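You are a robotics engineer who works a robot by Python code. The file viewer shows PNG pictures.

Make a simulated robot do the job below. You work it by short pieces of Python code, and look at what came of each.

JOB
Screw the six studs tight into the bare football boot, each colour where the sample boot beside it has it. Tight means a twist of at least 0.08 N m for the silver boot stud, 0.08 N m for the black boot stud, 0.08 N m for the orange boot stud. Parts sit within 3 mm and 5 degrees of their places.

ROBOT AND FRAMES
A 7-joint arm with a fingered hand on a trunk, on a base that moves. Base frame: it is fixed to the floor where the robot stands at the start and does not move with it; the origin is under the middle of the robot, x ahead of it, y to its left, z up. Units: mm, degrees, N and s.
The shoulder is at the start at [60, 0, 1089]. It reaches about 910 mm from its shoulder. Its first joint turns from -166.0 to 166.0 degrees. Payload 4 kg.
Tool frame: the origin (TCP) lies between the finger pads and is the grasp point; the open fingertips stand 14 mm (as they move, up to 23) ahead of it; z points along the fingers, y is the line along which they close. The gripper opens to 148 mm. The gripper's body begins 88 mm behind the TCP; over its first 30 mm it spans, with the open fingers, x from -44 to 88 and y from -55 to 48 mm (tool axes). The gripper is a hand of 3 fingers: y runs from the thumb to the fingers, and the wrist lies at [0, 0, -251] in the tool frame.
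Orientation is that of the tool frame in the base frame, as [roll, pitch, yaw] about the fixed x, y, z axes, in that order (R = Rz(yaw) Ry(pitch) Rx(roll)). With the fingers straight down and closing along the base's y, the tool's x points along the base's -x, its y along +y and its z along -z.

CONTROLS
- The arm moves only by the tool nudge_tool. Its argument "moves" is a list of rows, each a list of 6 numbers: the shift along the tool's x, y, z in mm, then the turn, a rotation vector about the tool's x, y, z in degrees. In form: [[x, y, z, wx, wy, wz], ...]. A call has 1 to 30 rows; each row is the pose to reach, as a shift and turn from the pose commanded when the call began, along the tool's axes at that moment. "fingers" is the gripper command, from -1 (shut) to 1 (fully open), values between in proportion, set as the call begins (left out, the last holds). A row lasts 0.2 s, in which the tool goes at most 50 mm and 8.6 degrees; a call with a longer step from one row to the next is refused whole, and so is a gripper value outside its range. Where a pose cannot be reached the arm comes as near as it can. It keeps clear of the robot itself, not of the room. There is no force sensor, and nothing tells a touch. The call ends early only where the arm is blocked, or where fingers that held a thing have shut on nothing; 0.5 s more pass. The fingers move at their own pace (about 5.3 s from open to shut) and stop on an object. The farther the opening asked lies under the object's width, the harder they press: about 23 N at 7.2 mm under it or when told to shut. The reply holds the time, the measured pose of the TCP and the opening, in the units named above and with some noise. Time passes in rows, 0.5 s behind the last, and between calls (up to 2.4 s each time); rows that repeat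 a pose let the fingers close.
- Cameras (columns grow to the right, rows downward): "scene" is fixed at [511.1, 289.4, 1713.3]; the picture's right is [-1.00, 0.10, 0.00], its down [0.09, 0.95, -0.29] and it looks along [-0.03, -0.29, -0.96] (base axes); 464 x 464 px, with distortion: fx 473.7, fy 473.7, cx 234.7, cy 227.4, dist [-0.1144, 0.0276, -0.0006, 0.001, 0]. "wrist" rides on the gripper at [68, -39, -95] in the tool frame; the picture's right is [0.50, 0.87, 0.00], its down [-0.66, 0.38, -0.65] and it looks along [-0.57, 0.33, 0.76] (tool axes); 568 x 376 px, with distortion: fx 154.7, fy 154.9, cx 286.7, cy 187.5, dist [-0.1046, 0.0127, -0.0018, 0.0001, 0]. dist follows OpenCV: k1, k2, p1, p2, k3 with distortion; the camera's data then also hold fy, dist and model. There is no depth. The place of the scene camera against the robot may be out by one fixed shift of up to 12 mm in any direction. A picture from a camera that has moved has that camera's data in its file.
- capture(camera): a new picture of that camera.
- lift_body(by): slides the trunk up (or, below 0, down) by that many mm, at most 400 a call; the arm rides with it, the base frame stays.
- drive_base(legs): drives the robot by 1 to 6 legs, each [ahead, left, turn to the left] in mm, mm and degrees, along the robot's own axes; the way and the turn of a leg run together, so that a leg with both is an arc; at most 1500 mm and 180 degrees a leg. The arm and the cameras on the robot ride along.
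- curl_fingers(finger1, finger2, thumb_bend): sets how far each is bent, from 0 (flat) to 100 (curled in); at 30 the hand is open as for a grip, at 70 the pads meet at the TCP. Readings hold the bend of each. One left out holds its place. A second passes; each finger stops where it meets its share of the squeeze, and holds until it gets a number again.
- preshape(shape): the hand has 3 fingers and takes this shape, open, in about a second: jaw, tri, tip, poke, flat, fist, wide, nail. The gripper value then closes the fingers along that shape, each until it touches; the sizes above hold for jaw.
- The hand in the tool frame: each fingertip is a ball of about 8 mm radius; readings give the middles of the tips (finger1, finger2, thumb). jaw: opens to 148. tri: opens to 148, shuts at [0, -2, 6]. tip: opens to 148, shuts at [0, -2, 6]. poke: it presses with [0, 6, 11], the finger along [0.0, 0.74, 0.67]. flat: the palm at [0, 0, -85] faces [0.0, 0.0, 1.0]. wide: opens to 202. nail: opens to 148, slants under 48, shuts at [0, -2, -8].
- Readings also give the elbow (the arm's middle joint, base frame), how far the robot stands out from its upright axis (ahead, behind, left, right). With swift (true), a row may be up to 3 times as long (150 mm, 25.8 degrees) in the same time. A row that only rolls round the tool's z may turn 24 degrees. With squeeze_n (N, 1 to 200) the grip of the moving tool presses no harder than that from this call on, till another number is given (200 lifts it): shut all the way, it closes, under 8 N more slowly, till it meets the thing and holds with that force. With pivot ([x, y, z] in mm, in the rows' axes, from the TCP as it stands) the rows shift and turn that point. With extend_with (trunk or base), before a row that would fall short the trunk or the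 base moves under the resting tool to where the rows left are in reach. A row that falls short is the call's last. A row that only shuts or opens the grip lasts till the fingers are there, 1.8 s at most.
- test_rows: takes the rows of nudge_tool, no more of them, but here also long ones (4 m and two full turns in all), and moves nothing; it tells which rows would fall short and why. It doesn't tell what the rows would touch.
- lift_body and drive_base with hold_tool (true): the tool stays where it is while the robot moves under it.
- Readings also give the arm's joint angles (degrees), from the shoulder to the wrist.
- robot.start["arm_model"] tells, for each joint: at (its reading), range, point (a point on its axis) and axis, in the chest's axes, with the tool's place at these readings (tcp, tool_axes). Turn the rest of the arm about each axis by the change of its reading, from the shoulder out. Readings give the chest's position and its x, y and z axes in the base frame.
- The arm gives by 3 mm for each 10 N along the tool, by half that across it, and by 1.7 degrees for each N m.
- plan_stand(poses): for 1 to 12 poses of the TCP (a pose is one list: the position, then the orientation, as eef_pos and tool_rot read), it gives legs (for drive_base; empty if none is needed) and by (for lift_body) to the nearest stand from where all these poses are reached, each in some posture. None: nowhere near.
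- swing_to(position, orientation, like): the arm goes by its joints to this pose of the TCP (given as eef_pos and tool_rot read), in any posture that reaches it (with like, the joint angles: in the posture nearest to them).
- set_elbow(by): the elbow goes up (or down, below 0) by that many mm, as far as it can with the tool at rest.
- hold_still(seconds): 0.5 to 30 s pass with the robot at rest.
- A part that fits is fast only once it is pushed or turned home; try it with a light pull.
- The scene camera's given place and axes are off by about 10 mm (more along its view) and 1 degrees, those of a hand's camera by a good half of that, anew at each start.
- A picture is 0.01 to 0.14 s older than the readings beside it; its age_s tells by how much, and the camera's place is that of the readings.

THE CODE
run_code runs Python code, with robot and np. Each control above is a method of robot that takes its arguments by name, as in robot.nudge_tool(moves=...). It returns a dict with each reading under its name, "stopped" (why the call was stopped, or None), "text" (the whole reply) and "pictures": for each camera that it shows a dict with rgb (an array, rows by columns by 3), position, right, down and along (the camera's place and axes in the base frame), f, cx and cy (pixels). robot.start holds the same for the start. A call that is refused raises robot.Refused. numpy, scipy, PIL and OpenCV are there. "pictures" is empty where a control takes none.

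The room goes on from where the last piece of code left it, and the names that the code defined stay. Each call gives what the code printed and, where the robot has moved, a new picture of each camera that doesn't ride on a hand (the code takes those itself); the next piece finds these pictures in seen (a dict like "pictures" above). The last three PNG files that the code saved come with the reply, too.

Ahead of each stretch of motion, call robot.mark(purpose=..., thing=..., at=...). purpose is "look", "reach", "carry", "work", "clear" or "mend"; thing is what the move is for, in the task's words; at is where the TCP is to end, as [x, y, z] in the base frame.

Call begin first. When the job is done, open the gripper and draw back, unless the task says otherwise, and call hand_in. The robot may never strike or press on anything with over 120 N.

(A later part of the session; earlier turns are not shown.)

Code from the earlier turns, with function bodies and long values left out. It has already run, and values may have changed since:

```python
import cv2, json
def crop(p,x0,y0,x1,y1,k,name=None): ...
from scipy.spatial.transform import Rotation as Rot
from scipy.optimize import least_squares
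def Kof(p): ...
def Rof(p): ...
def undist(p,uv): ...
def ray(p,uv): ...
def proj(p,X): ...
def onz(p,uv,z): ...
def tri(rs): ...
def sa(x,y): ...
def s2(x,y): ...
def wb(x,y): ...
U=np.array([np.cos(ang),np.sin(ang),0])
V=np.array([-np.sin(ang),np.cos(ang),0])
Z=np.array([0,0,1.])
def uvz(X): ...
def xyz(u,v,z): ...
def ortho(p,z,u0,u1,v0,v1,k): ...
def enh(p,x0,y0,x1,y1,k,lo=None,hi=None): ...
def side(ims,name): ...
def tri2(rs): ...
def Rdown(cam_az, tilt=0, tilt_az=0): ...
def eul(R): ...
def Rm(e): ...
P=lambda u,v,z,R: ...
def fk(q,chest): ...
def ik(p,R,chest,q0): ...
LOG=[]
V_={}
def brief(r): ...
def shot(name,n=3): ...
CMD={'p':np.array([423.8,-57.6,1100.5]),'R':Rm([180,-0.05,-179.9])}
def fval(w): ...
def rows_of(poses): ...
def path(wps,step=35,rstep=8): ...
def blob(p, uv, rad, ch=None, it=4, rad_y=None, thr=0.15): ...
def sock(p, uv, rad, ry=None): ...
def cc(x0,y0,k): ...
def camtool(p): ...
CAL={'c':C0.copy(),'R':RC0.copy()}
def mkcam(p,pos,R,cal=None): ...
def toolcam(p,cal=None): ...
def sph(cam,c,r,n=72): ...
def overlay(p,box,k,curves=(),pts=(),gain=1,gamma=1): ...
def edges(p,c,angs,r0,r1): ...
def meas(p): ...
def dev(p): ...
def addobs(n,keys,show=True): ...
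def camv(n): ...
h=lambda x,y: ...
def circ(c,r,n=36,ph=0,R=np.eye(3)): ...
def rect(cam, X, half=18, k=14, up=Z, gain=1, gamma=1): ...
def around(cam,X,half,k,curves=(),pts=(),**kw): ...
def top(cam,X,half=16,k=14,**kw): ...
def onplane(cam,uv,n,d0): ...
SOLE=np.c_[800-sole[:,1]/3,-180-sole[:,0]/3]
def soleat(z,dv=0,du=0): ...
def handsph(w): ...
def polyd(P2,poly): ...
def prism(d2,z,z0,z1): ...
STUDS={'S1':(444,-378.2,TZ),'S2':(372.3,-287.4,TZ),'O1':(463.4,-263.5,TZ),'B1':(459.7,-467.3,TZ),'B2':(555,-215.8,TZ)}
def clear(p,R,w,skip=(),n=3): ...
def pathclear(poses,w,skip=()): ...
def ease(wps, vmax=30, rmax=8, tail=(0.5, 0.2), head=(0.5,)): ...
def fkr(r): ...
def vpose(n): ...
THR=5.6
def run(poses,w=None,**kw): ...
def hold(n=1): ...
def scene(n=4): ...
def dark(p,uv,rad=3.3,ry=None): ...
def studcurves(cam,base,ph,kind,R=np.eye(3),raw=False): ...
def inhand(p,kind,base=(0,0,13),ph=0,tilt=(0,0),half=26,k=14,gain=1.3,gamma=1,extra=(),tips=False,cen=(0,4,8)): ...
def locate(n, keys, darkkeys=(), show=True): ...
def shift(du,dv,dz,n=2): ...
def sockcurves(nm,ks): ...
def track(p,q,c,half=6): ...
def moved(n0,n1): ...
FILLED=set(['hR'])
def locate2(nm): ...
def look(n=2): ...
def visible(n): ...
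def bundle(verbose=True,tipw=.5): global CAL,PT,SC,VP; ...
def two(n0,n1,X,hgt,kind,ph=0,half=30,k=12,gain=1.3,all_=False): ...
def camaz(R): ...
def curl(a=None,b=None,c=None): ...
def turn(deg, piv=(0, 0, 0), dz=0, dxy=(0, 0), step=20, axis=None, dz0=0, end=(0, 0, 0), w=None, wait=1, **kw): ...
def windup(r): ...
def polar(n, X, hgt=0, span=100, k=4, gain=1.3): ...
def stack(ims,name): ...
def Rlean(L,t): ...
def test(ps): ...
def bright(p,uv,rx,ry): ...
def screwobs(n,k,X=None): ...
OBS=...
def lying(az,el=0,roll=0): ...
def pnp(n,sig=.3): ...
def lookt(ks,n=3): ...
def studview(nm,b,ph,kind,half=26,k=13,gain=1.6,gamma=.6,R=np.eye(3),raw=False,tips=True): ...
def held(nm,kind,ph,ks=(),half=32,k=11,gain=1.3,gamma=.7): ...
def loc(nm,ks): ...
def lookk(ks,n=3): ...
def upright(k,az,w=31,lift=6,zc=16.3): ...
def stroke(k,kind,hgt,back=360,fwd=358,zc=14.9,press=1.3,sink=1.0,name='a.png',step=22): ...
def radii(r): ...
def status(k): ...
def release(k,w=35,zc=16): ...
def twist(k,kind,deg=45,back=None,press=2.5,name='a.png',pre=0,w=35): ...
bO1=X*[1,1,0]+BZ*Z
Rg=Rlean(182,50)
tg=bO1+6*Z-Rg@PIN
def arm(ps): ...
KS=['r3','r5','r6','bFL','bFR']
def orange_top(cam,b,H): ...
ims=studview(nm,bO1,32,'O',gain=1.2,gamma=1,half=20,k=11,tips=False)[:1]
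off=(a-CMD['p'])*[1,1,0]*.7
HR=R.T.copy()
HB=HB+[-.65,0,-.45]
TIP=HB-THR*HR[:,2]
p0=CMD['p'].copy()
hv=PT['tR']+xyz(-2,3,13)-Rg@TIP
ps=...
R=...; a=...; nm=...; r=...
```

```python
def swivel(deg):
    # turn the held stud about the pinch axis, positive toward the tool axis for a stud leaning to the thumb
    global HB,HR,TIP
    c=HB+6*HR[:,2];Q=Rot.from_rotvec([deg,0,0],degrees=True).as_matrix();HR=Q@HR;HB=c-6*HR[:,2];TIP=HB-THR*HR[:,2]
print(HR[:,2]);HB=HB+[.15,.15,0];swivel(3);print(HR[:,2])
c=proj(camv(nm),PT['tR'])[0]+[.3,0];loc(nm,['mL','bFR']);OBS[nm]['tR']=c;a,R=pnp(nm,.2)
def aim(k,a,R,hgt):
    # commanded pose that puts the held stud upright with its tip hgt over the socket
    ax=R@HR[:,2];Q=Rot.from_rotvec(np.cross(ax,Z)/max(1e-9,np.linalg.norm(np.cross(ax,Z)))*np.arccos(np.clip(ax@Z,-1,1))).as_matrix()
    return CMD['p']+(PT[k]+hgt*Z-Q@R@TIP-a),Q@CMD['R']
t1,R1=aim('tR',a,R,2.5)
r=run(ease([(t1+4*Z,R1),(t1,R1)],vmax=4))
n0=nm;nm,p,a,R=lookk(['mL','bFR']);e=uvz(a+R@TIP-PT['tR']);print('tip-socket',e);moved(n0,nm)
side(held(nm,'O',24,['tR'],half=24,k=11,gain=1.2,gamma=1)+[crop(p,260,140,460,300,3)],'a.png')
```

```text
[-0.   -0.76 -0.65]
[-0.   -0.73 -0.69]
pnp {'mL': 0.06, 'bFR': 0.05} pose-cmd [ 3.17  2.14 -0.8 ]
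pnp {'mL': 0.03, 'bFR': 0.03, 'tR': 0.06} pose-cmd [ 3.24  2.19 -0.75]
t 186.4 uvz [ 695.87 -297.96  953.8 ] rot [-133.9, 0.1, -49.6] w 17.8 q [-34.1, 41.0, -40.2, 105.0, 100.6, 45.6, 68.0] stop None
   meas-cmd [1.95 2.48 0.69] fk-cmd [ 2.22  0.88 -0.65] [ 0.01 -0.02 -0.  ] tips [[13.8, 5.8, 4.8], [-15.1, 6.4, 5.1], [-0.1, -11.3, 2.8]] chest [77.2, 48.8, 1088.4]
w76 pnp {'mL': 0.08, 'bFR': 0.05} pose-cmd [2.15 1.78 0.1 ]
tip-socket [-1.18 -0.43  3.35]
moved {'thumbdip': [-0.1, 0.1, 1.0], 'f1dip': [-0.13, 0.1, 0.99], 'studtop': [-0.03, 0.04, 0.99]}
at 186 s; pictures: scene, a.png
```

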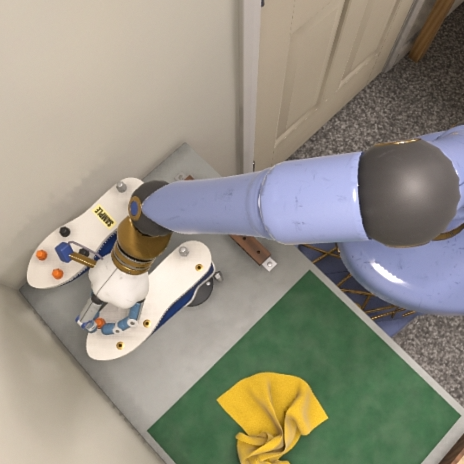

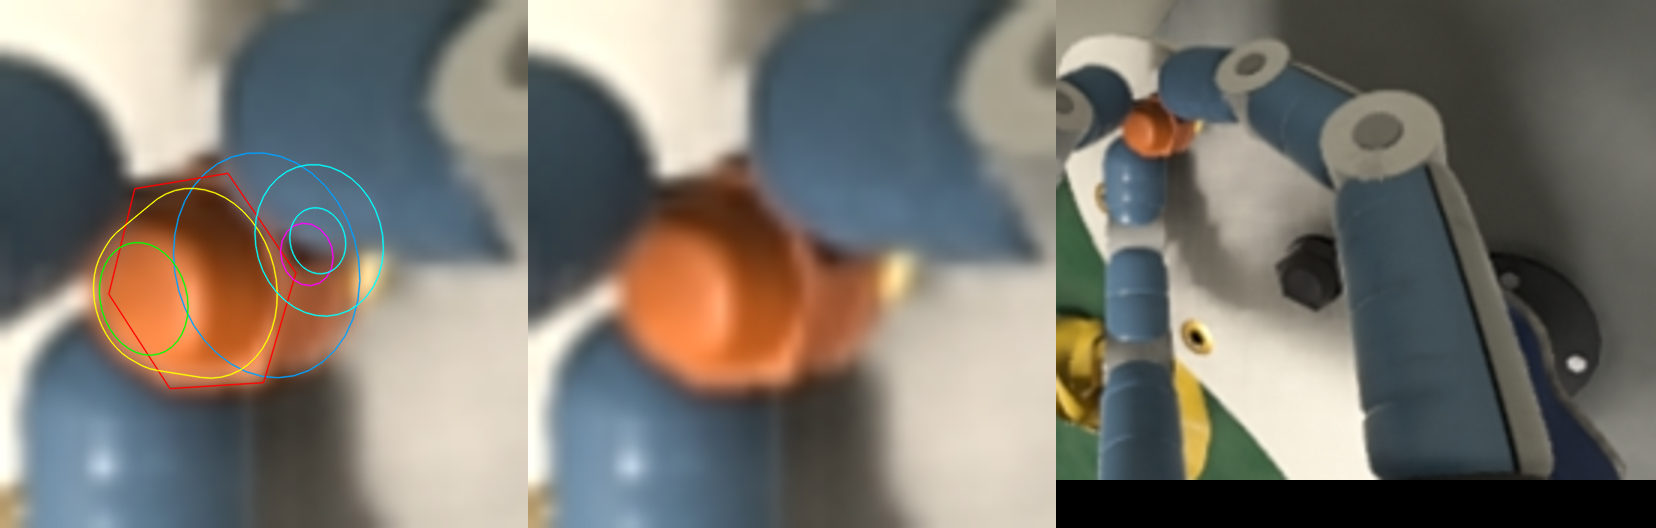

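```python
from scipy.interpolate import splprep,splev
from scipy.ndimage import gaussian_filter1d as gf1
tck,_=splprep(np.vstack([SOLE,SOLE[:1]]).T,s=6,per=1);tt=np.linspace(0,1,260,endpoint=False)
SO=np.array(splev(tt,tck)).T+[-.7,-.2];ST=np.array(splev(tt,tck,der=1)).T;ST/=np.linalg.norm(ST,axis=1)[:,None]
def unoccluded(n,X,marg=5):
    p=V_[n];a,R=VP[n];cam=camv(n);S,names=handsph([2*(np.hypot(*t[:2])-8) for t in p['r']['fingertips']]);S=S[[x!='cam' for x in names]];C=a+S[:,:3]@R.T
    C=np.vstack([C,[a+R@[0,6,6]]]+[[xyz(u,v,z+8)] for u,v,z in STUDS.values() if z>900]);rad=np.r_[S[:,3],np.full(len(C)-len(S),13)]
    d=X-cam['position'];d/=np.linalg.norm(d,axis=1)[:,None];q=C-cam['position'];t=d@q.T
    dist=np.sqrt(np.maximum((q*q).sum(1)-t*t,0))-rad-t*marg/155;dist[t<0]=99;c=proj(cam,X)
    return (dist.min(1)>0)&(d@cam['along']>.55)&(np.linalg.norm(c-[286.7,187.5],axis=1)<170)&(c[:,1]<312)
def edgefind(cam,X,T,rng=3.5):
    c=proj(cam,X);t=proj(cam,X+T)-c;t/=np.linalg.norm(t,axis=1)[:,None];nr=np.c_[-t[:,1],t[:,0]];s=np.arange(-rng-1.5,rng+1.5,.1)
    m=(c[:,None]+s[None,:,None]*nr[:,None]).astype(np.float32);v=cv2.remap(cam['rgb'].mean(2).astype(np.float32),m[...,0],m[...,1],cv2.INTER_CUBIC)
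    gr=np.abs(gf1(v,7,axis=1,order=1,mode='nearest'));i=gr.argmax(1)
    return c+s[i][:,None]*nr,nr,(gr.max(1)>2.2)&(np.abs(s[i])<rng)
def relloc(n0,n):
    z=PT['mR'][2];X=SO[:,:1]*U+SO[:,1:]*V+z*Z;T=ST[:,:1]*U+ST[:,1:]*V
    m=unoccluded(n0,X)&unoccluded(n,X);X,T=X[m],T[m]
    e,_,ok=edgefind(camv(n0),X,T);X=np.array([onz(camv(n0),q,z) for q in e[ok]]);T=T[ok]
    e,nr,ok=edgefind(camv(n),X,T);X,e,nr=X[ok],e[ok],nr[ok]
    p=V_[n];a0,R0=vpose(n);ks=[k for k in OBS[n] if k in PT]
    def f(x):
        cam=mkcam(p,a0+x[:3],Rot.from_rotvec(x[3:],degrees=True).as_matrix()@R0)
        return np.r_[((proj(cam,X)-e)*nr).sum(1)/.4,((proj(cam,[PT[k] for k in ks])-[OBS[n][k] for k in ks])/.2).ravel() if ks else [],x[:3]/.6,x[3:]/.25]
    s=least_squares(f,np.zeros(6),loss='cauchy',f_scale=1.5);x=s.x;VP[n]=(a0+x[:3],Rot.from_rotvec(x[3:],degrees=True).as_matrix()@R0)
    print('relloc',len(X),'edge pts, med',np.median(np.abs(s.fun[:len(X)]*.4)).round(2),'pose-cmd',uvz(VP[n][0]-CMD['p']));return VP[n]
a,R=relloc(n0,nm);e=uvz(a+R@TIP-PT['tR']);print('tip-socket',e);REF=n0
r=run(shift(-e[0],-e[1],-(e[2]-1.0),2))
n0=nm;nm,p,a,R=lookk(['mL','bFR']);a,R=relloc(REF,nm);e=uvz(a+R@TIP-PT['tR']);print('tip-socket',e);moved(n0,nm)
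```

```text
relloc 21 edge pts, med 0.11 pose-cmd [2.13 1.79 0.03]
tip-socket [-1.21 -0.42  3.29]
t 187.2 uvz [ 696.09 -298.01  951.2 ] rot [-133.9, 0.1, -49.6] w 18.0 q [-34.1, 41.2, -40.1, 105.0, 100.9, 45.6, 67.7] stop None
   meas-cmd [0.96 2.02 0.38] fk-cmd [1.52 1.06 0.1 ] [-0.03 -0.04  0.08] tips [[13.8, 5.8, 4.8], [-15.1, 6.4, 5.1], [-0.1, -11.3, 2.8]] chest [77.2, 48.8, 1088.4]
w77 pnp {'mL': 0.04, 'bFR': 0.03} pose-cmd [1.42 1.46 0.45]
relloc 21 edge pts, med 0.05 pose-cmd [1.37 1.58 0.28]
tip-socket [-0.77 -0.21  1.24]
moved {'thumbdip': [-0.03, 0.0, 1.0], 'f1dip': [-0.13, -0.17, 0.96], 'studtop': [-0.3, 0.27, 0.98]}
at 187 s; pictures: scene
```

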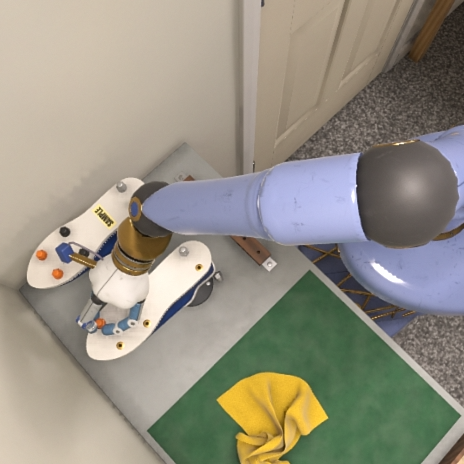

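```python
p0=CMD['p'].copy()
r=run([(p0+xyz(.8,.2,-.5),CMD['R']),(p0+xyz(.9,.2,-1.7),CMD['R']),(p0+xyz(.9,.2,-3.0),CMD['R'])])
n0=nm;nm,p,a,R=lookk(['mL','bFR']);a,R=relloc(REF,nm);e=uvz(a+R@TIP-PT['tR']);print('tip-socket',e);moved(n0,nm)
side(held(nm,'O',24,['tR'],half=20,k=12,gain=1.2,gamma=1)+studview(nm,PT['tR']+3.8*Z,24,'O',half=20,k=12,gain=1.2,gamma=1,tips=False)[:1],'b.png')
```

```text
t 188.1 uvz [ 696.69 -298.86  948.1 ] rot [-133.9, 0.1, -49.6] w 18.3 q [-33.8, 41.7, -39.8, 104.7, 101.3, 45.6, 67.5] stop None
   meas-cmd [0.66 0.96 0.28] fk-cmd [ 1.81 -0.08 -0.09] [ 0.04 -0.03 -0.01] tips [[13.8, 5.8, 4.8], [-13.9, 6.0, 5.4], [-0.1, -11.3, 2.8]] chest [77.2, 48.8, 1088.4]
w78 pnp {'mL': 0.09, 'bFR': 0.06} pose-cmd [1.81 1.05 0.56]
relloc 19 edge pts, med 0.06 pose-cmd [1.77 1.1  0.41]
tip-socket [ 0.53 -0.49 -1.62]
moved {'thumbdip': [0.03, 0.03, 1.0], 'f1dip': [0.23, -0.16, 0.99], 'studtop': [0.27, -0.03, 0.97]}
at 188 s; pictures: scene, b.png
```

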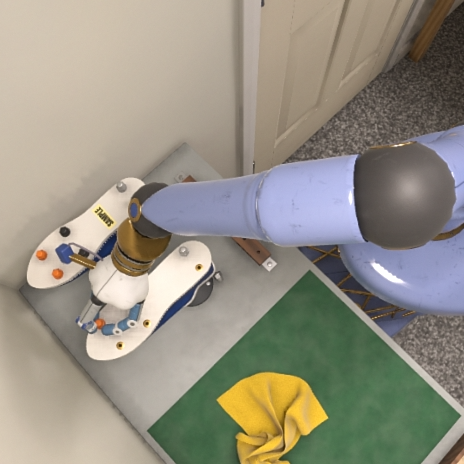

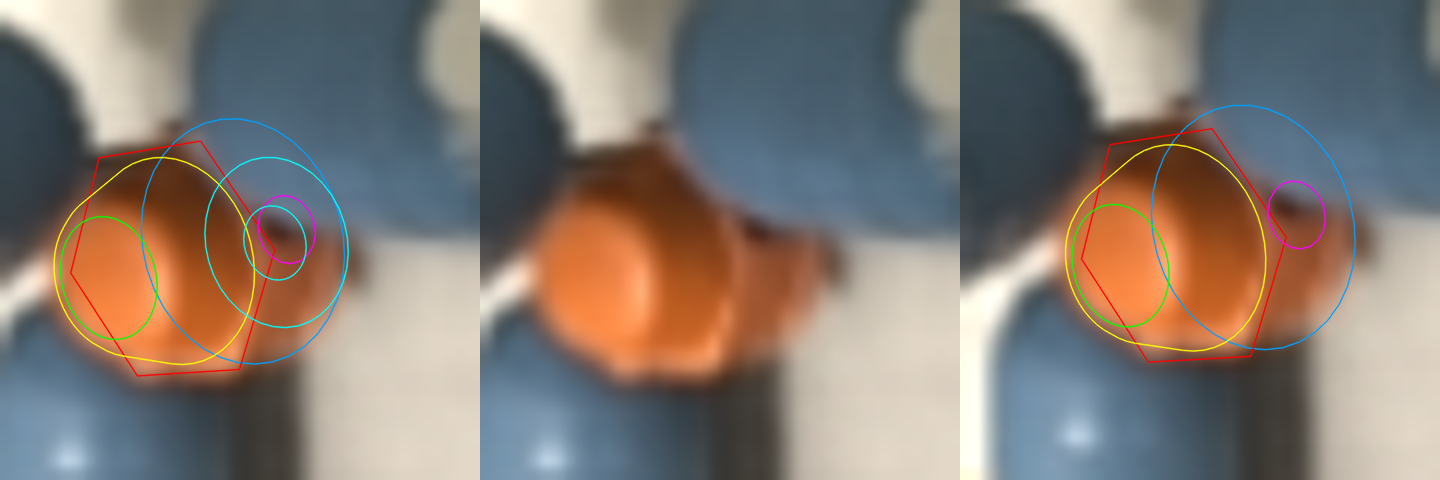

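```python
FILLED.add('tR')
r=run(hold(2),w=27)
n0=nm;nm,p,a,R=lookk(['mL','bFR']);a,R=relloc(REF,nm)
side(studview(nm,PT['tR']+3.8*Z,22,'O',half=22,k=11,gain=1.2,gamma=1,tips=False),'a.png')
rs=[ray(camv('w56'),h(300,301)),ray(camv('w56'),h(420,302)),ray(camv('w7'),h(215,445)),ray(camv('w0'),(257.0,260)),ray(camv('w0'),(251.0,318)),ray(camv('w1'),h(497,590)),ray(SC,(5,285))]
X=tri2(rs);print('room corner',uvz(X),[round(float(np.cross((X-o)*[1,1,0],d*[1,1,0])[2]/np.linalg.norm(d[:2])),1) for o,d in rs])
print('table back edge',[uvz(onz(camv('w75'),h(*q),779)).round(1) for q in[(700,182),(625,275),(770,100)]])
```

```text
t 189.4 uvz [ 696.67 -298.72  948.2 ] rot [-133.9, 0.1, -49.6] w 25.8 q [-33.8, 41.7, -39.8, 104.8, 101.3, 45.6, 67.5] stop None
   meas-cmd [0.65 1.1  0.38] fk-cmd [ 1.11  0.08 -0.63] [ 0.09  0.04 -0.05] tips [[18.0, 7.8, 5.3], [-18.2, 7.7, 5.2], [0.8, -16.3, 5.3]] chest [77.1, 48.8, 1088.4]
w79 pnp {'mL': 0.06, 'bFR': 0.07} pose-cmd [1.91 1.03 0.14]
relloc 10 edge pts, med 0.05 pose-cmd [1.91 0.99 0.17]
room corner [ 799.   -522.89    0.  ] [0.4, -1.9, -1.1, -3.0, 0.0, 4.5, 1.2]
table back edge [array([ 805.4, -372.5,  779. ]), array([ 809.2, -270. ,  779. ]), array([ 800.6, -445.1,  779. ])]
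at 189 s; pictures: scene, a.png
```

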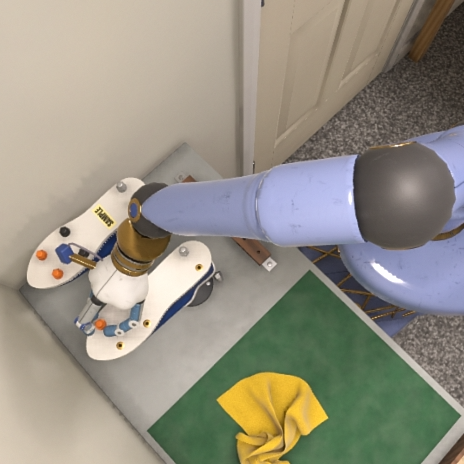

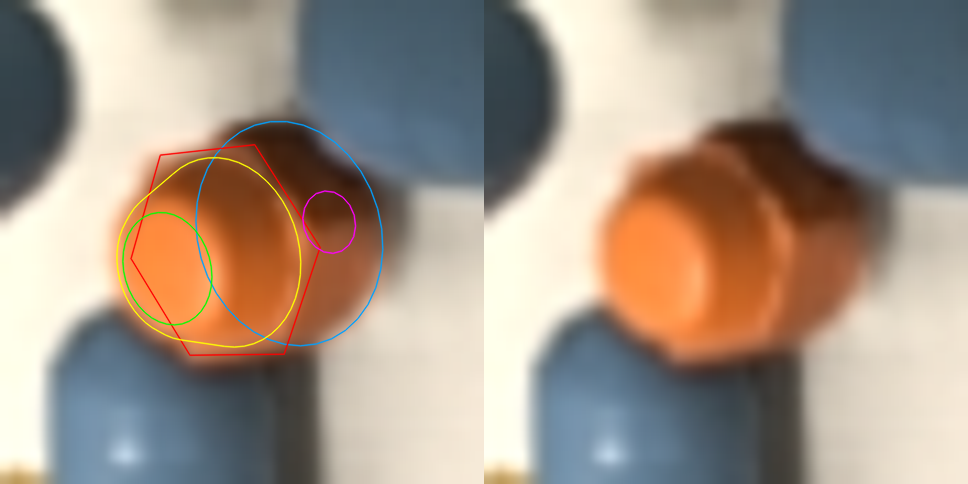

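```python
s=scene(4);d_=np.array([.866,-.5,0]);t_=np.array([.5,.866,0])
def tp(r_,t,z): return a+R@(r_*d_+t*t_+[0,0,z])
cs=[(proj(s,[tp(r_,-20,-106),tp(r_,20,-106)]),c) for r_,c in((78,(0,255,0)),(90,(255,255,0)),(100,(255,0,0)))]
print('view dir in (r,t,z)',np.array([d_,t_,[0,0,1]])@R.T@ray(s,(62,250))[1])
overlay(s,(35,220,155,340),7,cs,pts=proj(s,[a+R@CAL['c']])).save('b.png')
print([ (r_['stands out'][0],round(r_['eef_pos'][0]-r_['chest position'][0]),round(camaz(Rm(r_['tool_rot']))+38.35)%360) for r_ in LOG if abs(abs(r_['tool_rot'][0])-180)<2 and abs((camaz(Rm(r_['tool_rot']))+38.35+180)%360-180)<45])
```

```text
view dir in (r,t,z) [0.07 0.73 0.68]
[(598.0, 506, 35), (613.0, 507, 346), (710.0, 610, 21), (711.0, 611, 21), (701.0, 615, 39), (699.0, 610, 39), (706.0, 613, 30), (707.0, 612, 30)]
at 189 s; pictures: b.png
```

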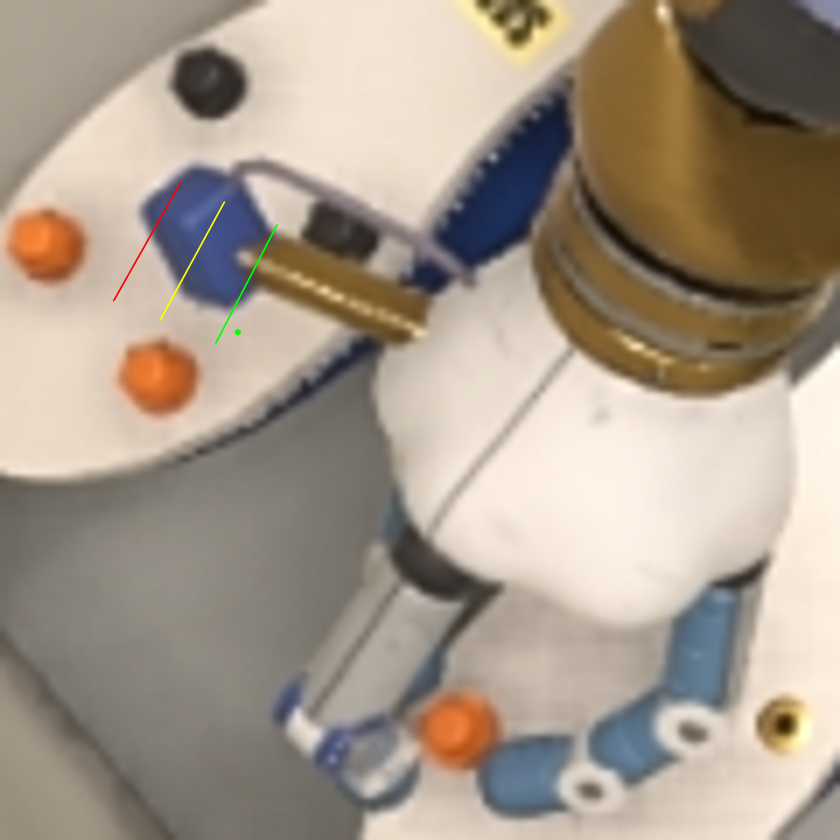

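```python
def upright(k,az,w=31,lift=6,zc=16.3,lean=0):
    robot.mark(purpose='work',thing={'h':'silver','m':'black','t':'orange'}[k[0]]+' boot stud',at=list(PT[k]+zc*Z))
    p0=CMD['p'].copy();Ru=Rdown(az,lean,180);tg=PT[k]+zc*Z-xyz(.8,.3,0)
    Rh=CMD['R']@Rot.from_rotvec(.7*Rot.from_matrix(CMD['R'].T@Ru).as_rotvec()).as_matrix()
    ps=[(p0+lift*.5*Z,CMD['R'].copy())]+ease([(p0+lift*Z,None,12),(tg*.7+p0*.3+lift*Z,Rh),(tg,Ru)],rmax=8.4,tail=(.5,.25))
    print(len(ps),pathclear(ps[1:],w))
    assert test(ps);return run(ps,w=w)
r=upright('tR',-45,lean=1.2)
assert radii(r).min()>20
r=turn(-302,step=23)
nm=status('tR');g=dict(half=22,k=11,gain=1.1,gamma=1,tips=False)
side(studview(nm,PT['tR']+3.8*Z,20,'O',**g),'a.png')
```

```text
9 [(-1.3, 'bare', 'f1 z6'), (21.9, 'Ba', 'f1 z-22'), (38.3, 'back wall', 'cam'), (44.1, 'sample', 'f0 z-44')]
every row is in reach
fingertips at the last pose, as now bent (base frame): [[740.0, 182.0, 942.0], [711.0, 203.0, 942.0], [740.0, 213.0, 942.0]]
t 191.6 uvz [ 696.63 -296.52  947.2 ] rot [-178.9, -0.2, -36.7] w 30.6 q [-36.0, 62.3, -54.1, 55.4, 47.4, 79.9, 120.1] stop None
   meas-cmd [0.86 0.95 0.54] fk-cmd [1.4  0.45 0.44] [ 0.05  0.19 -0.  ] tips [[19.7, 10.6, 6.0], [-20.0, 12.2, 5.9], [-0.3, -23.3, 5.9]] chest [77.3, 48.8, 1088.3]
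t 195.1 uvz [ 695.34 -297.03  946.  ] rot [-179.0, 1.0, -94.3] w 30.6 q [-14.1, 52.5, -0.4, 56.2, 1.1, 70.0, -162.2] stop None
   fk-cmd [ 1.77  0.92 -1.3 ] [ 0.1  -0.29  0.45] tips [[19.7, 10.6, 6.0], [-20.0, 12.2, 5.9], [-0.3, -23.3, 5.9]] [62.0, 62.0, 61.0]
w80 no fixed holes seen
tcp-socket [ 0.22  0.3  15.28] 257.3998572050725 windup,r,z (1.3, 23.0, 5.9)
at 195 s; pictures: scene, a.png
```

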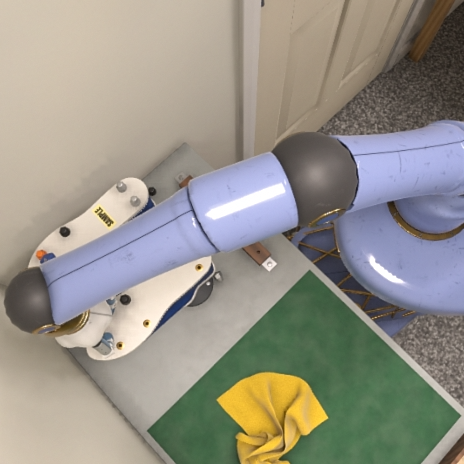

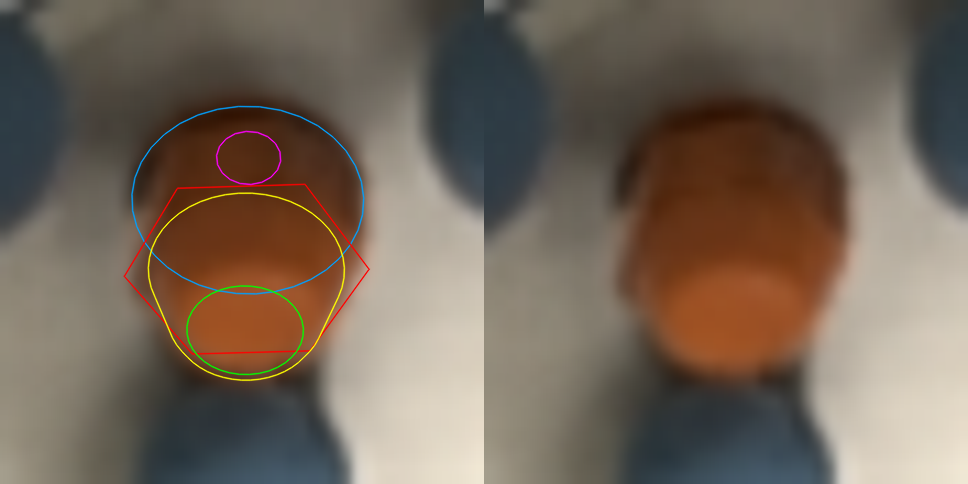

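```python
r=run(hold(3),w=8);print(windup(r))
assert 13<windup(r)[1]<17.5
r=turn(356,dz0=-1.3,dz=-1.2,step=20)
nm=status('tR')
side(studview(nm,PT['tR']+2.5*Z,camaz(VP[nm][1]),'O',**g)+[crop(V_[nm],100,20,460,262,2)],'b.png')
```

```text
t 197.0 uvz [ 695.2  -297.05  945.8 ] rot [-179.0, 1.1, -94.5] w 15.7 q [-14.1, 52.4, -0.5, 56.3, 1.2, 70.0, -161.9] stop None
   meas-cmd [-0.58  0.42 -0.86] fk-cmd [ 1.38  0.59 -0.85] [ 0.13 -0.29  0.05] tips [[12.9, 7.8, 5.7], [-11.8, 7.0, 5.0], [0.2, -14.1, 4.9]] chest [77.1, 48.7, 1088.9]
(-0.5, 14.3, 5.2)
t 201.4 uvz [ 696.6  -296.24  944.3 ] rot [-179.1, 0.8, -90.5] w 16.4 q [-38.3, 65.1, -61.2, 56.4, 54.2, 81.7, 171.4] stop None
   fk-cmd [ 0.46  1.25 -0.26] [0.03 0.02 0.11] tips [[13.1, 7.5, 4.7], [-12.3, 6.1, 5.0], [0.2, -14.1, 4.9]] [67.0, 67.0, 65.0]
w81 no fixed holes seen
tcp-socket [-0.09  0.94 14.07] 261.1466684511227 windup,r,z (-1.4, 14.3, 4.9)
at 201 s; pictures: scene, b.png
```

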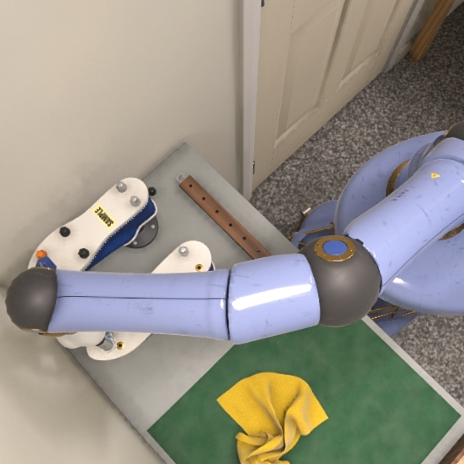

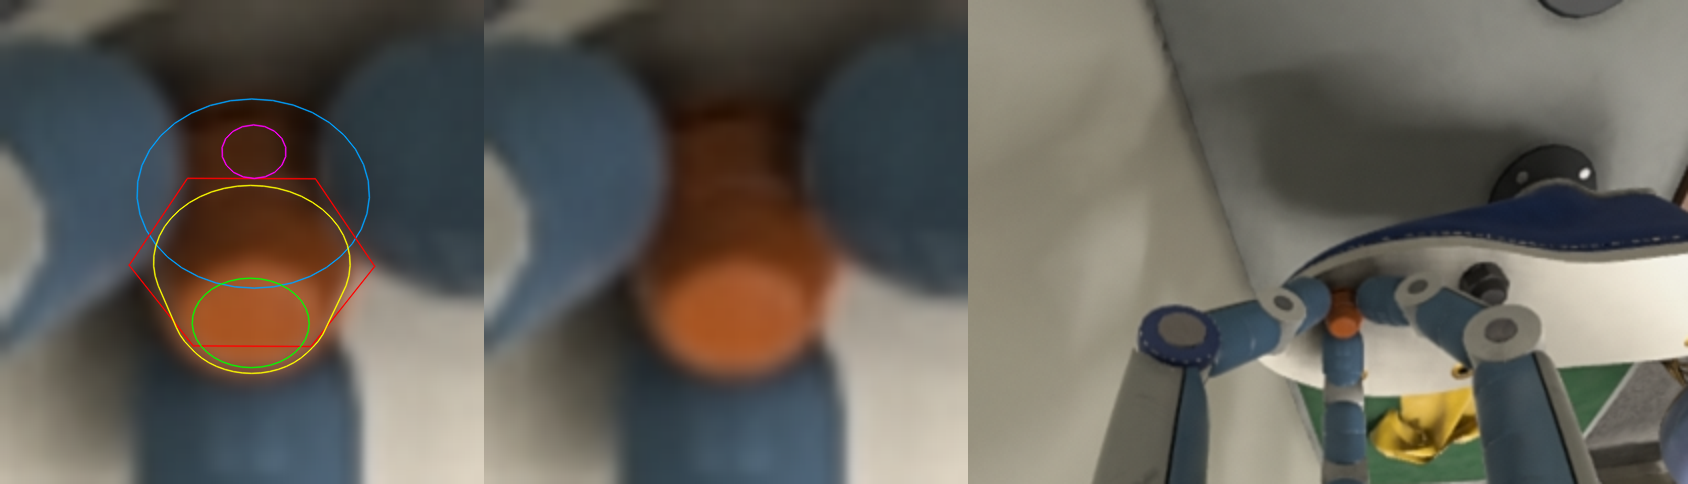

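```python
def G(kind,half=20,k=10): return dict(half=half,k=k,gain=1.1 if kind!='S' else 1.3,gamma=.6 if kind=='B' else 1,tips=False)
def stroke(k,kind,hgt,back=358,fwd=358,zc=15.3,press=.6,sink=1.2,name='a.png',firm=False,w=33):
    release(k,w,zc+.5)
    turn(-back,dz0=-.5,step=23.9,squeeze_n=200 if firm else 7)
    n0,p,a,R=look();e=uvz(a-PT[k]);print('tcp-socket',e,camaz(R));ph0=camaz(R)
    assert 13.3<e[2]<17 and np.hypot(*e[:2])<2.5
    r=turn(fwd,w=0 if firm else 8,wait=4,dz0=-press,dz=-sink,dxy=-.6*e[:2],step=21)
    nm=status(k)
    side(studview(n0,PT[k]+hgt*Z,ph0,kind,**G(kind))+studview(nm,PT[k]+max(0,hgt-1.35*fwd/360)*Z,camaz(VP[nm][1]),kind,**G(kind)),name)
    return nm
nm=stroke('tR','O',2.5)
```

```text
t 202.2 uvz [ 696.86 -296.71  945.6 ] rot [-179.1, 0.8, -90.5] w 21.6 q [-38.2, 65.1, -61.2, 56.2, 54.1, 81.8, 171.5] stop None
   meas-cmd [ 1.09  0.76 -0.56] fk-cmd [ 0.56  0.77 -1.48] [-0.03  0.06  0.09] tips [[15.6, 9.5, 6.6], [-14.9, 8.2, 6.0], [-0.3, -18.5, 5.3]] chest [76.8, 49.0, 1089.4]
t 203.1 uvz [ 696.86 -296.71  945.6 ] rot [-179.1, 0.8, -90.5] w 42.5 q [-38.2, 65.1, -61.2, 56.2, 54.2, 81.8, 171.5] stop None
   meas-cmd [ 1.09  0.76 -0.56] fk-cmd [ 0.96  1.   -1.47] [ 0.03 -0.01  0.07] tips [[24.7, 14.1, 5.9], [-25.2, 13.6, 6.6], [-0.6, -28.8, 6.2]] chest [76.9, 49.0, 1089.4]
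t 206.9 uvz [ 695.2  -297.05  946.1 ] rot [-179.2, 1.0, -92.2] w 41.8 q [-14.0, 52.5, -0.3, 56.1, 1.0, 70.5, -164.2] stop None
   fk-cmd [0.13 0.06 1.06] [0.26 0.09 0.45] tips [[24.3, 13.5, 6.3], [-25.2, 13.6, 6.6], [0.0, -27.6, 4.9]] [59.0, 59.0, 58.0]
w82 no fixed holes seen
tcp-socket [-0.56  0.09 15.89] 259.4519971465554
t 212.7 uvz [ 695.18 -296.26  945.6 ] rot [-179.2, 0.7, -90.4] w 18.6 q [-38.1, 65.1, -61.2, 56.3, 54.2, 81.8, 171.3] stop None
   fk-cmd [-0.42 -1.3   1.28] [0.07 0.04 0.1 ] tips [[12.1, 6.2, 5.6], [-12.9, 7.7, 5.2], [-0.2, -14.6, 5.3]] [68.0, 67.0, 65.0]
w83 no fixed holes seen
tcp-socket [-0.81 -0.74 14.65] 261.16731349953847 windup,r,z (1.5, 14.4, 5.4)
at 213 s; pictures: scene, a.png
```

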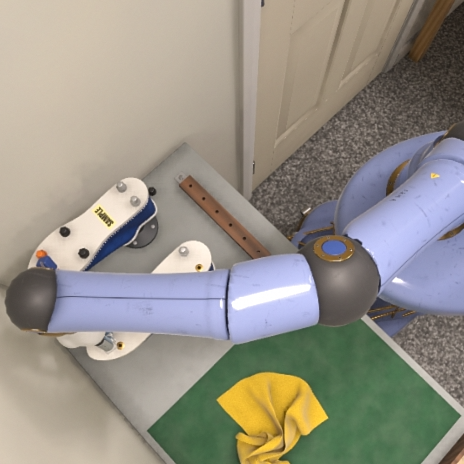

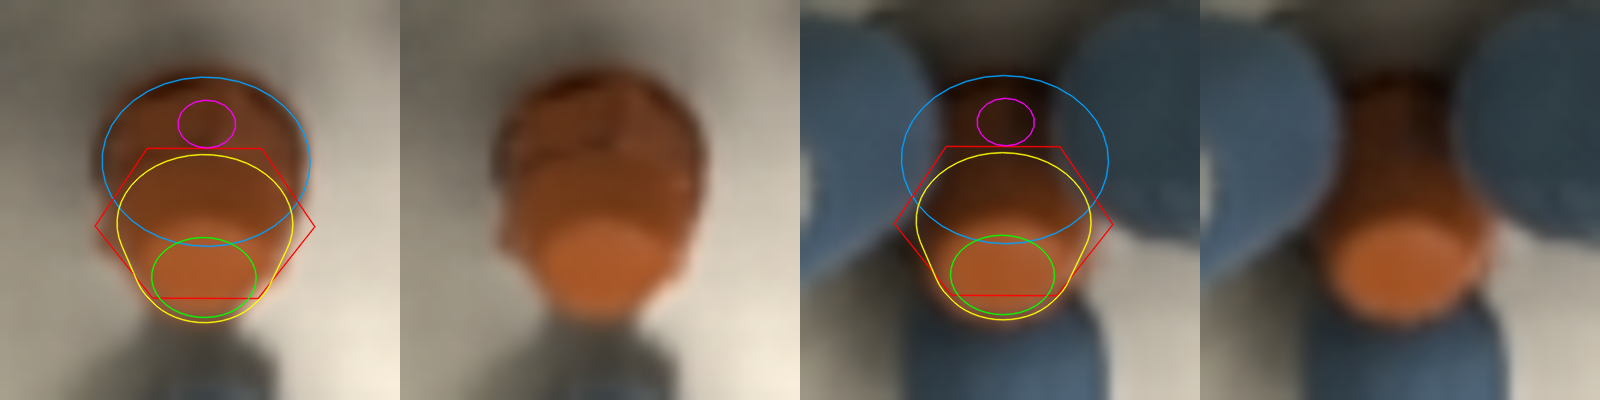

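```python
def release(k,w=38,zc=16,**kw):
    r=run(shift(0,0,PT[k][2]+zc-CMD['p'][2],1)*3,w=w,**kw)
    if radii(r).min()<18.5: r=run(hold(2),w=w+6)
    assert radii(r).min()>18.5,radii(r)
nm=stroke('tR','O',1.2,back=318,fwd=210,zc=14.6,press=1.3,sink=.6,firm=True,w=38,name='b.png')
tot=210
while windup(LOG[-1])[0]<22 and windup(LOG[-1])[1]>11.8 and tot<300:
    r=turn(52,dz=-.3,step=14);tot+=52;print(tot,windup(r))
```

```text
t 213.8 uvz [ 696.49 -297.18  945.1 ] rot [-179.2, 0.7, -90.4] w 35.5 q [-38.1, 65.0, -61.2, 56.1, 54.2, 82.0, 171.4] stop None
   meas-cmd [ 0.38  0.34 -0.36] fk-cmd [ 0.44 -0.31  1.34] [ 0.14 -0.02  0.16] tips [[21.0, 11.0, 5.1], [-21.1, 12.1, 5.0], [-0.3, -25.3, 6.1]] chest [77.7, 48.1, 1090.2]
t 217.5 uvz [ 696.49 -297.18  944.7 ] rot [-179.8, 1.5, -132.4] w 38.4 q [-18.4, 52.6, -9.7, 56.7, 8.9, 70.0, -128.0] stop None
   fk-cmd [ 0.13 -0.56  0.79] [ 0.02 -0.28  0.34] tips [[22.2, 12.7, 4.3], [-23.8, 13.8, 5.1], [-0.6, -26.9, 4.7]] [61.0, 59.0, 59.0]
w84 locate {'tL': 0.04} pose-cmd [ 0.98 -0.08  0.88] [ 0.06 -0.3   0.27]
tcp-socket [ 0.52 -0.43 15.48] 219.28348044218401
t 222.3 uvz [ 694.56 -298.33  943.2 ] rot [-179.2, -1.0, 17.4] w 14.6 q [-34.1, 60.4, -48.1, 56.0, 42.5, 77.5, 67.5] stop None
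   fk-cmd [ 0.26 -1.36  2.06] [ 0.33 -0.04  0.02] tips [[12.1, 5.7, 5.2], [-10.4, 7.2, 5.1], [-0.5, -12.5, 4.7]] [67.0, 68.0, 66.0]
w85 locate {'r1': 1.04, 'hL': 0.13, 'tL': 0.04} pose-cmd [0.73 0.11 1.44] [0.25 0.04 0.73]
tcp-socket [-0.04  0.02 14.14] 9.726697305712804 windup,r,z (3.9, 12.8, 5.0)
t 223.6 uvz [ 694.59 -297.97  943.2 ] rot [-178.7, -0.4, -34.7] w 14.5 q [-36.4, 62.3, -54.2, 56.7, 47.8, 78.8, 117.5] stop None
   fk-cmd [ 0.08 -1.07  1.52] [-0.04 -0.15 -0.07] tips [[12.1, 5.7, 5.2], [-10.1, 7.2, 5.5], [-0.8, -14.2, 5.1]] [68.0, 68.0, 66.0]
262 (4.4, 13.3, 5.3)
t 224.9 uvz [ 696.2  -297.71  944.2 ] rot [-178.9, 0.5, -86.6] w 14.6 q [-38.2, 64.9, -60.7, 56.4, 53.7, 81.4, 167.5] stop None
   fk-cmd [ 0.7  -0.18  1.75] [-0.07 -0.03  0.19] tips [[12.4, 7.4, 4.8], [-10.9, 6.9, 4.7], [-0.8, -14.2, 5.1]] [68.0, 68.0, 66.0]
314 (1.5, 13.9, 4.9)
at 225 s; pictures: scene, b.png
```

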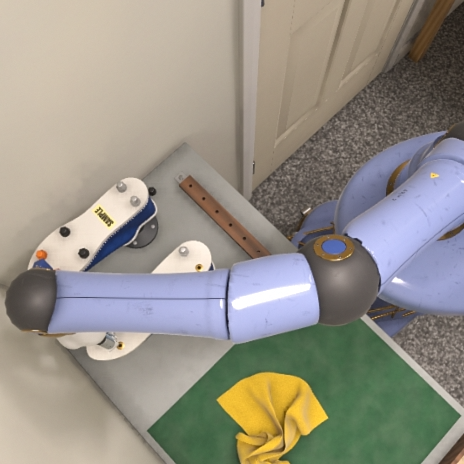

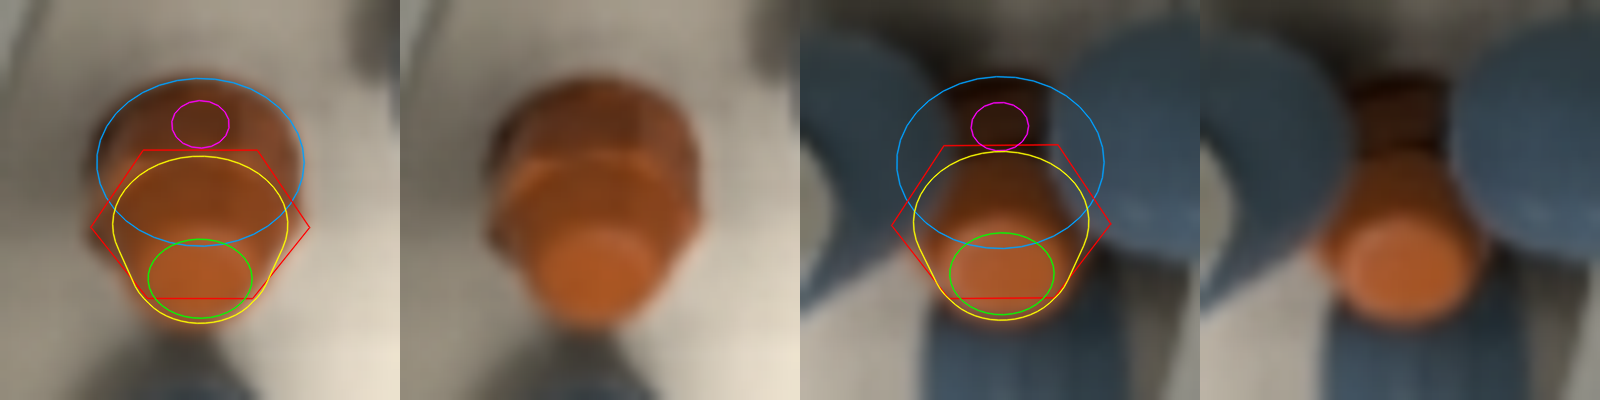

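```python
nm=stroke('tR','O',.3,back=243,fwd=90,zc=14.4,press=1.8,sink=.3,firm=True,w=38,name='a.png')
tot=90
while windup(LOG[-1])[0]<24 and windup(LOG[-1])[1]>11.8 and tot<220:
    r=turn(36,dz=-.2,step=14);tot+=36;print(tot,windup(r))
```

```text
t 226.0 uvz [ 696.9  -296.99  945.1 ] rot [-179.1, 0.6, -86.3] w 38.4 q [-38.1, 64.8, -60.7, 56.3, 53.6, 81.6, 167.4] stop None
   meas-cmd [ 1.1   0.27 -0.16] fk-cmd [ 0.31 -0.69  0.09] [-0.03  0.04  0.28] tips [[22.9, 12.8, 4.2], [-22.3, 14.7, 5.5], [0.2, -27.6, 5.0]] chest [77.6, 48.1, 1089.5]
t 229.1 uvz [ 697.06 -295.33  946.4 ] rot [178.9, 0.6, 156.8] w 37.2 q [-24.1, 54.3, -22.3, 56.0, 19.6, 71.7, -62.0] stop None
   fk-cmd [ 1.03 -0.27  1.24] [ 0.02 -0.09  0.38] tips [[23.7, 13.4, 5.2], [-23.5, 14.5, 5.9], [0.2, -27.6, 5.0]] [60.0, 59.0, 60.0]
w86 locate {'mL': 0.05, 'tL': 0.05} pose-cmd [1.86 0.79 1.09] [ 0.06 -0.07  0.16]
tcp-socket [ 1.09  0.7  15.49] 148.1491862573995
t 232.8 uvz [ 696.04 -297.59  944.3 ] rot [179.6, -0.9, 66.4] w 13.4 q [-31.5, 58.0, -40.3, 56.2, 35.3, 75.1, 21.4] stop None
   fk-cmd [1.42 1.08 1.46] [ 0.09 -0.   -0.01] tips [[13.9, 1.6, 5.2], [-7.1, 10.9, 5.4], [-0.3, -13.2, 4.8]] [68.0, 69.0, 66.0]
w87 locate {'r6': 0.05, 'hL': 0.15, 'mL': 0.2, 'tL': 0.09} pose-cmd [1.32 0.85 1.75] [-0.02  0.12  0.  ]
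tcp-socket [-0.1   0.34 14.05] 58.00957118148501 windup,r,z (17.4, 13.2, 5.1)
t 234.3 uvz [ 697.57 -299.69  947.8 ] rot [-179.8, -1.7, 30.5] w 13.3 q [-32.9, 59.1, -45.0, 55.9, 39.6, 76.3, 55.5] stop None
   fk-cmd [ 2.6  -2.19  5.74] [-0.01 -0.57  0.02] tips [[4.1, 9.0, 2.4], [-7.3, 9.4, 4.8], [-0.3, -10.2, 2.9]] [71.0, 70.0, 67.0]
126 (-2.1, 10.1, 3.4)
at 234 s; pictures: scene, a.png
```

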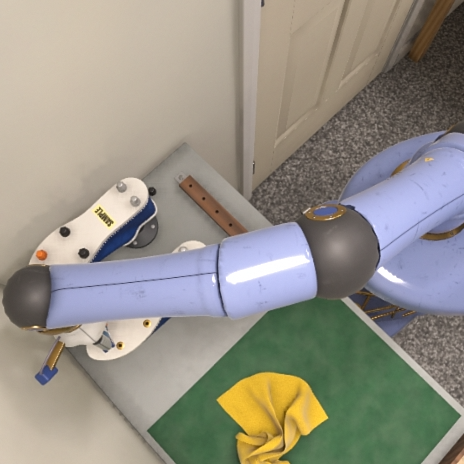

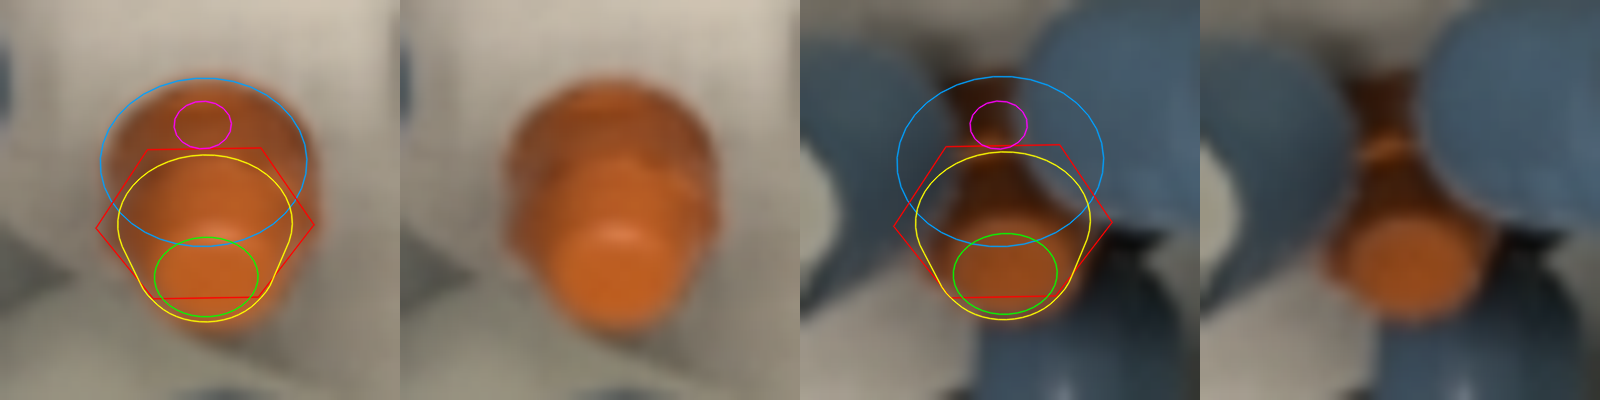

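```python
release('tR',38,17.5)
r=turn(-66,dz0=-2.5,step=23)
nm=status('tR')
side(studview(nm,PT['tR'],camaz(VP[nm][1]),'O',**G('O')),'b.png');polar(nm,PT['tR'],.2).save('a.png')
```

```text
t 235.4 uvz [ 694.24 -296.16  948.4 ] rot [-179.8, -1.2, 30.6] w 39.1 q [-33.2, 58.9, -45.0, 56.4, 39.3, 76.6, 55.5] stop None
   meas-cmd [-0.91  1.52  0.54] fk-cmd [ 0.16  0.94 -0.33] [0.16 0.   0.12] tips [[23.9, 14.6, 5.8], [-22.9, 13.4, 6.3], [-0.7, -27.8, 6.0]] chest [76.9, 49.6, 1089.0]
t 236.9 uvz [ 696.42 -295.98  946.5 ] rot [178.8, -0.8, 96.6] w 39.1 q [-29.2, 56.1, -34.0, 56.8, 29.9, 73.3, -6.7] stop None
   fk-cmd [ 1.06  2.19 -0.33] [ 0.17 -0.25  0.27] tips [[24.0, 13.6, 6.5], [-22.9, 13.4, 6.3], [0.1, -25.9, 5.8]] [60.0, 60.0, 60.0]
w88 locate {'r1': 0.04, 'mL': 0.06, 'tL': 0.06} pose-cmd [ 1.39  1.93 -0.03] [ 0.07 -0.07  0.25]
tcp-socket [-0.04  1.42 14.97] 88.24938413498785 windup,r,z (0.2, 26.7, 6.2)
at 237 s; pictures: scene, b.png, a.png
```

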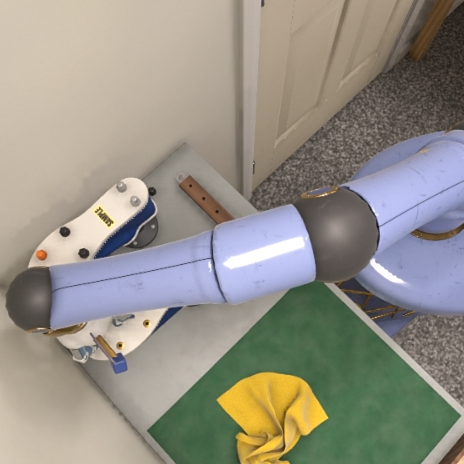

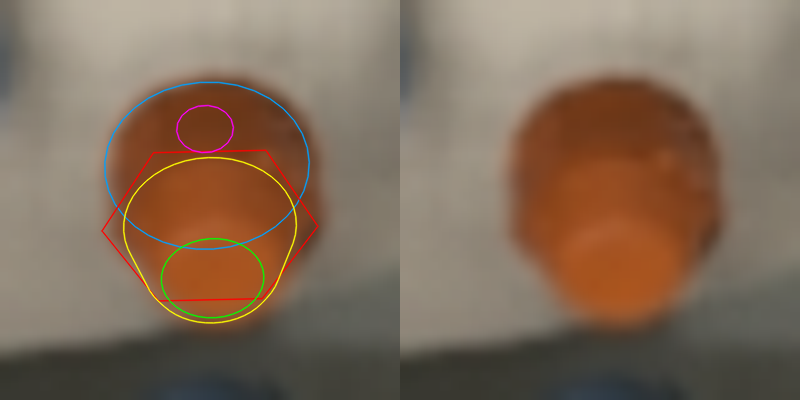

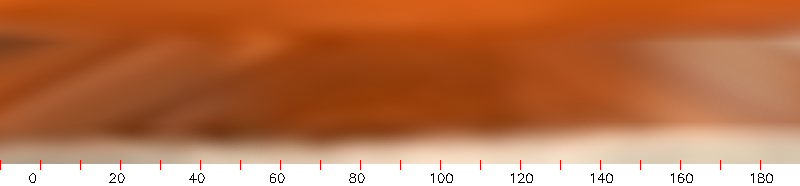

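```python
n0=nm;nm=twist('tR','O',deg=66,pre=-4,press=2.6,w=40,name='a.png')
stack([polar(n,PT['tR']+.6*U,.2) for n in(n0,nm)],'b.png')
```

```text
t 237.8 uvz [ 696.37 -297.98  944.7 ] rot [179.1, -1.0, 100.3] w 26.6 q [-28.4, 56.4, -33.1, 56.0, 29.3, 73.6, -10.2] stop None
   fk-cmd [ 1.69  0.74 -1.2 ] [ 0.36 -0.07  0.01] tips [[12.1, 6.9, 3.0], [-11.2, 4.8, 1.2], [-0.2, -14.4, 2.0]] [68.0, 70.0, 64.0]
t 240.4 uvz [ 695.51 -297.29  948.4 ] rot [-179.9, -1.1, 34.9] w 18.0 q [-32.9, 58.9, -44.3, 56.0, 38.7, 76.5, 51.5] stop None
   fk-cmd [-0.26  2.36  6.63] [ 0.04 -0.08  0.55] tips [[14.5, -2.6, 3.2], [-4.2, 11.9, 2.1], [0.1, -9.1, 1.3]] [69.0, 71.0, 66.0]
WINDUP (30.3, 11.7, 2.2)
t 241.4 uvz [ 695.74 -296.2   946.5 ] rot [-179.9, -1.2, 34.4] w 40.7 q [-33.0, 58.8, -44.3, 56.2, 38.7, 76.3, 52.0] stop None
   meas-cmd [0.56 2.47 0.14] fk-cmd [0.58 1.79 0.88] [ 0.04 -0.11  0.02] tips [[24.7, 15.4, 5.7], [-24.6, 13.9, 6.6], [-1.0, -28.9, 5.8]] chest [76.4, 48.7, 1088.9]
t 242.8 uvz [ 695.94 -296.1   946.5 ] rot [179.3, -0.7, 96.4] w 39.2 q [-29.1, 56.5, -34.6, 55.7, 30.1, 74.4, -6.4] stop None
   fk-cmd [0.1  0.69 0.91] [0.11 0.14 0.02] tips [[24.0, 14.1, 5.7], [-24.1, 14.0, 6.0], [0.4, -27.2, 5.8]] [59.0, 59.0, 59.0]
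w89 locate {'r1': 0.07, 'mL': 0.07, 'tL': 0.05} pose-cmd [1.43 1.66 0.72] [-0.25  0.42  0.01]
tcp-socket [ 0.03  0.15 16.72] 88.01612209452489 windup,r,z (-0.4, 27.6, 5.8)
at 243 s; pictures: scene, a.png, b.png
```

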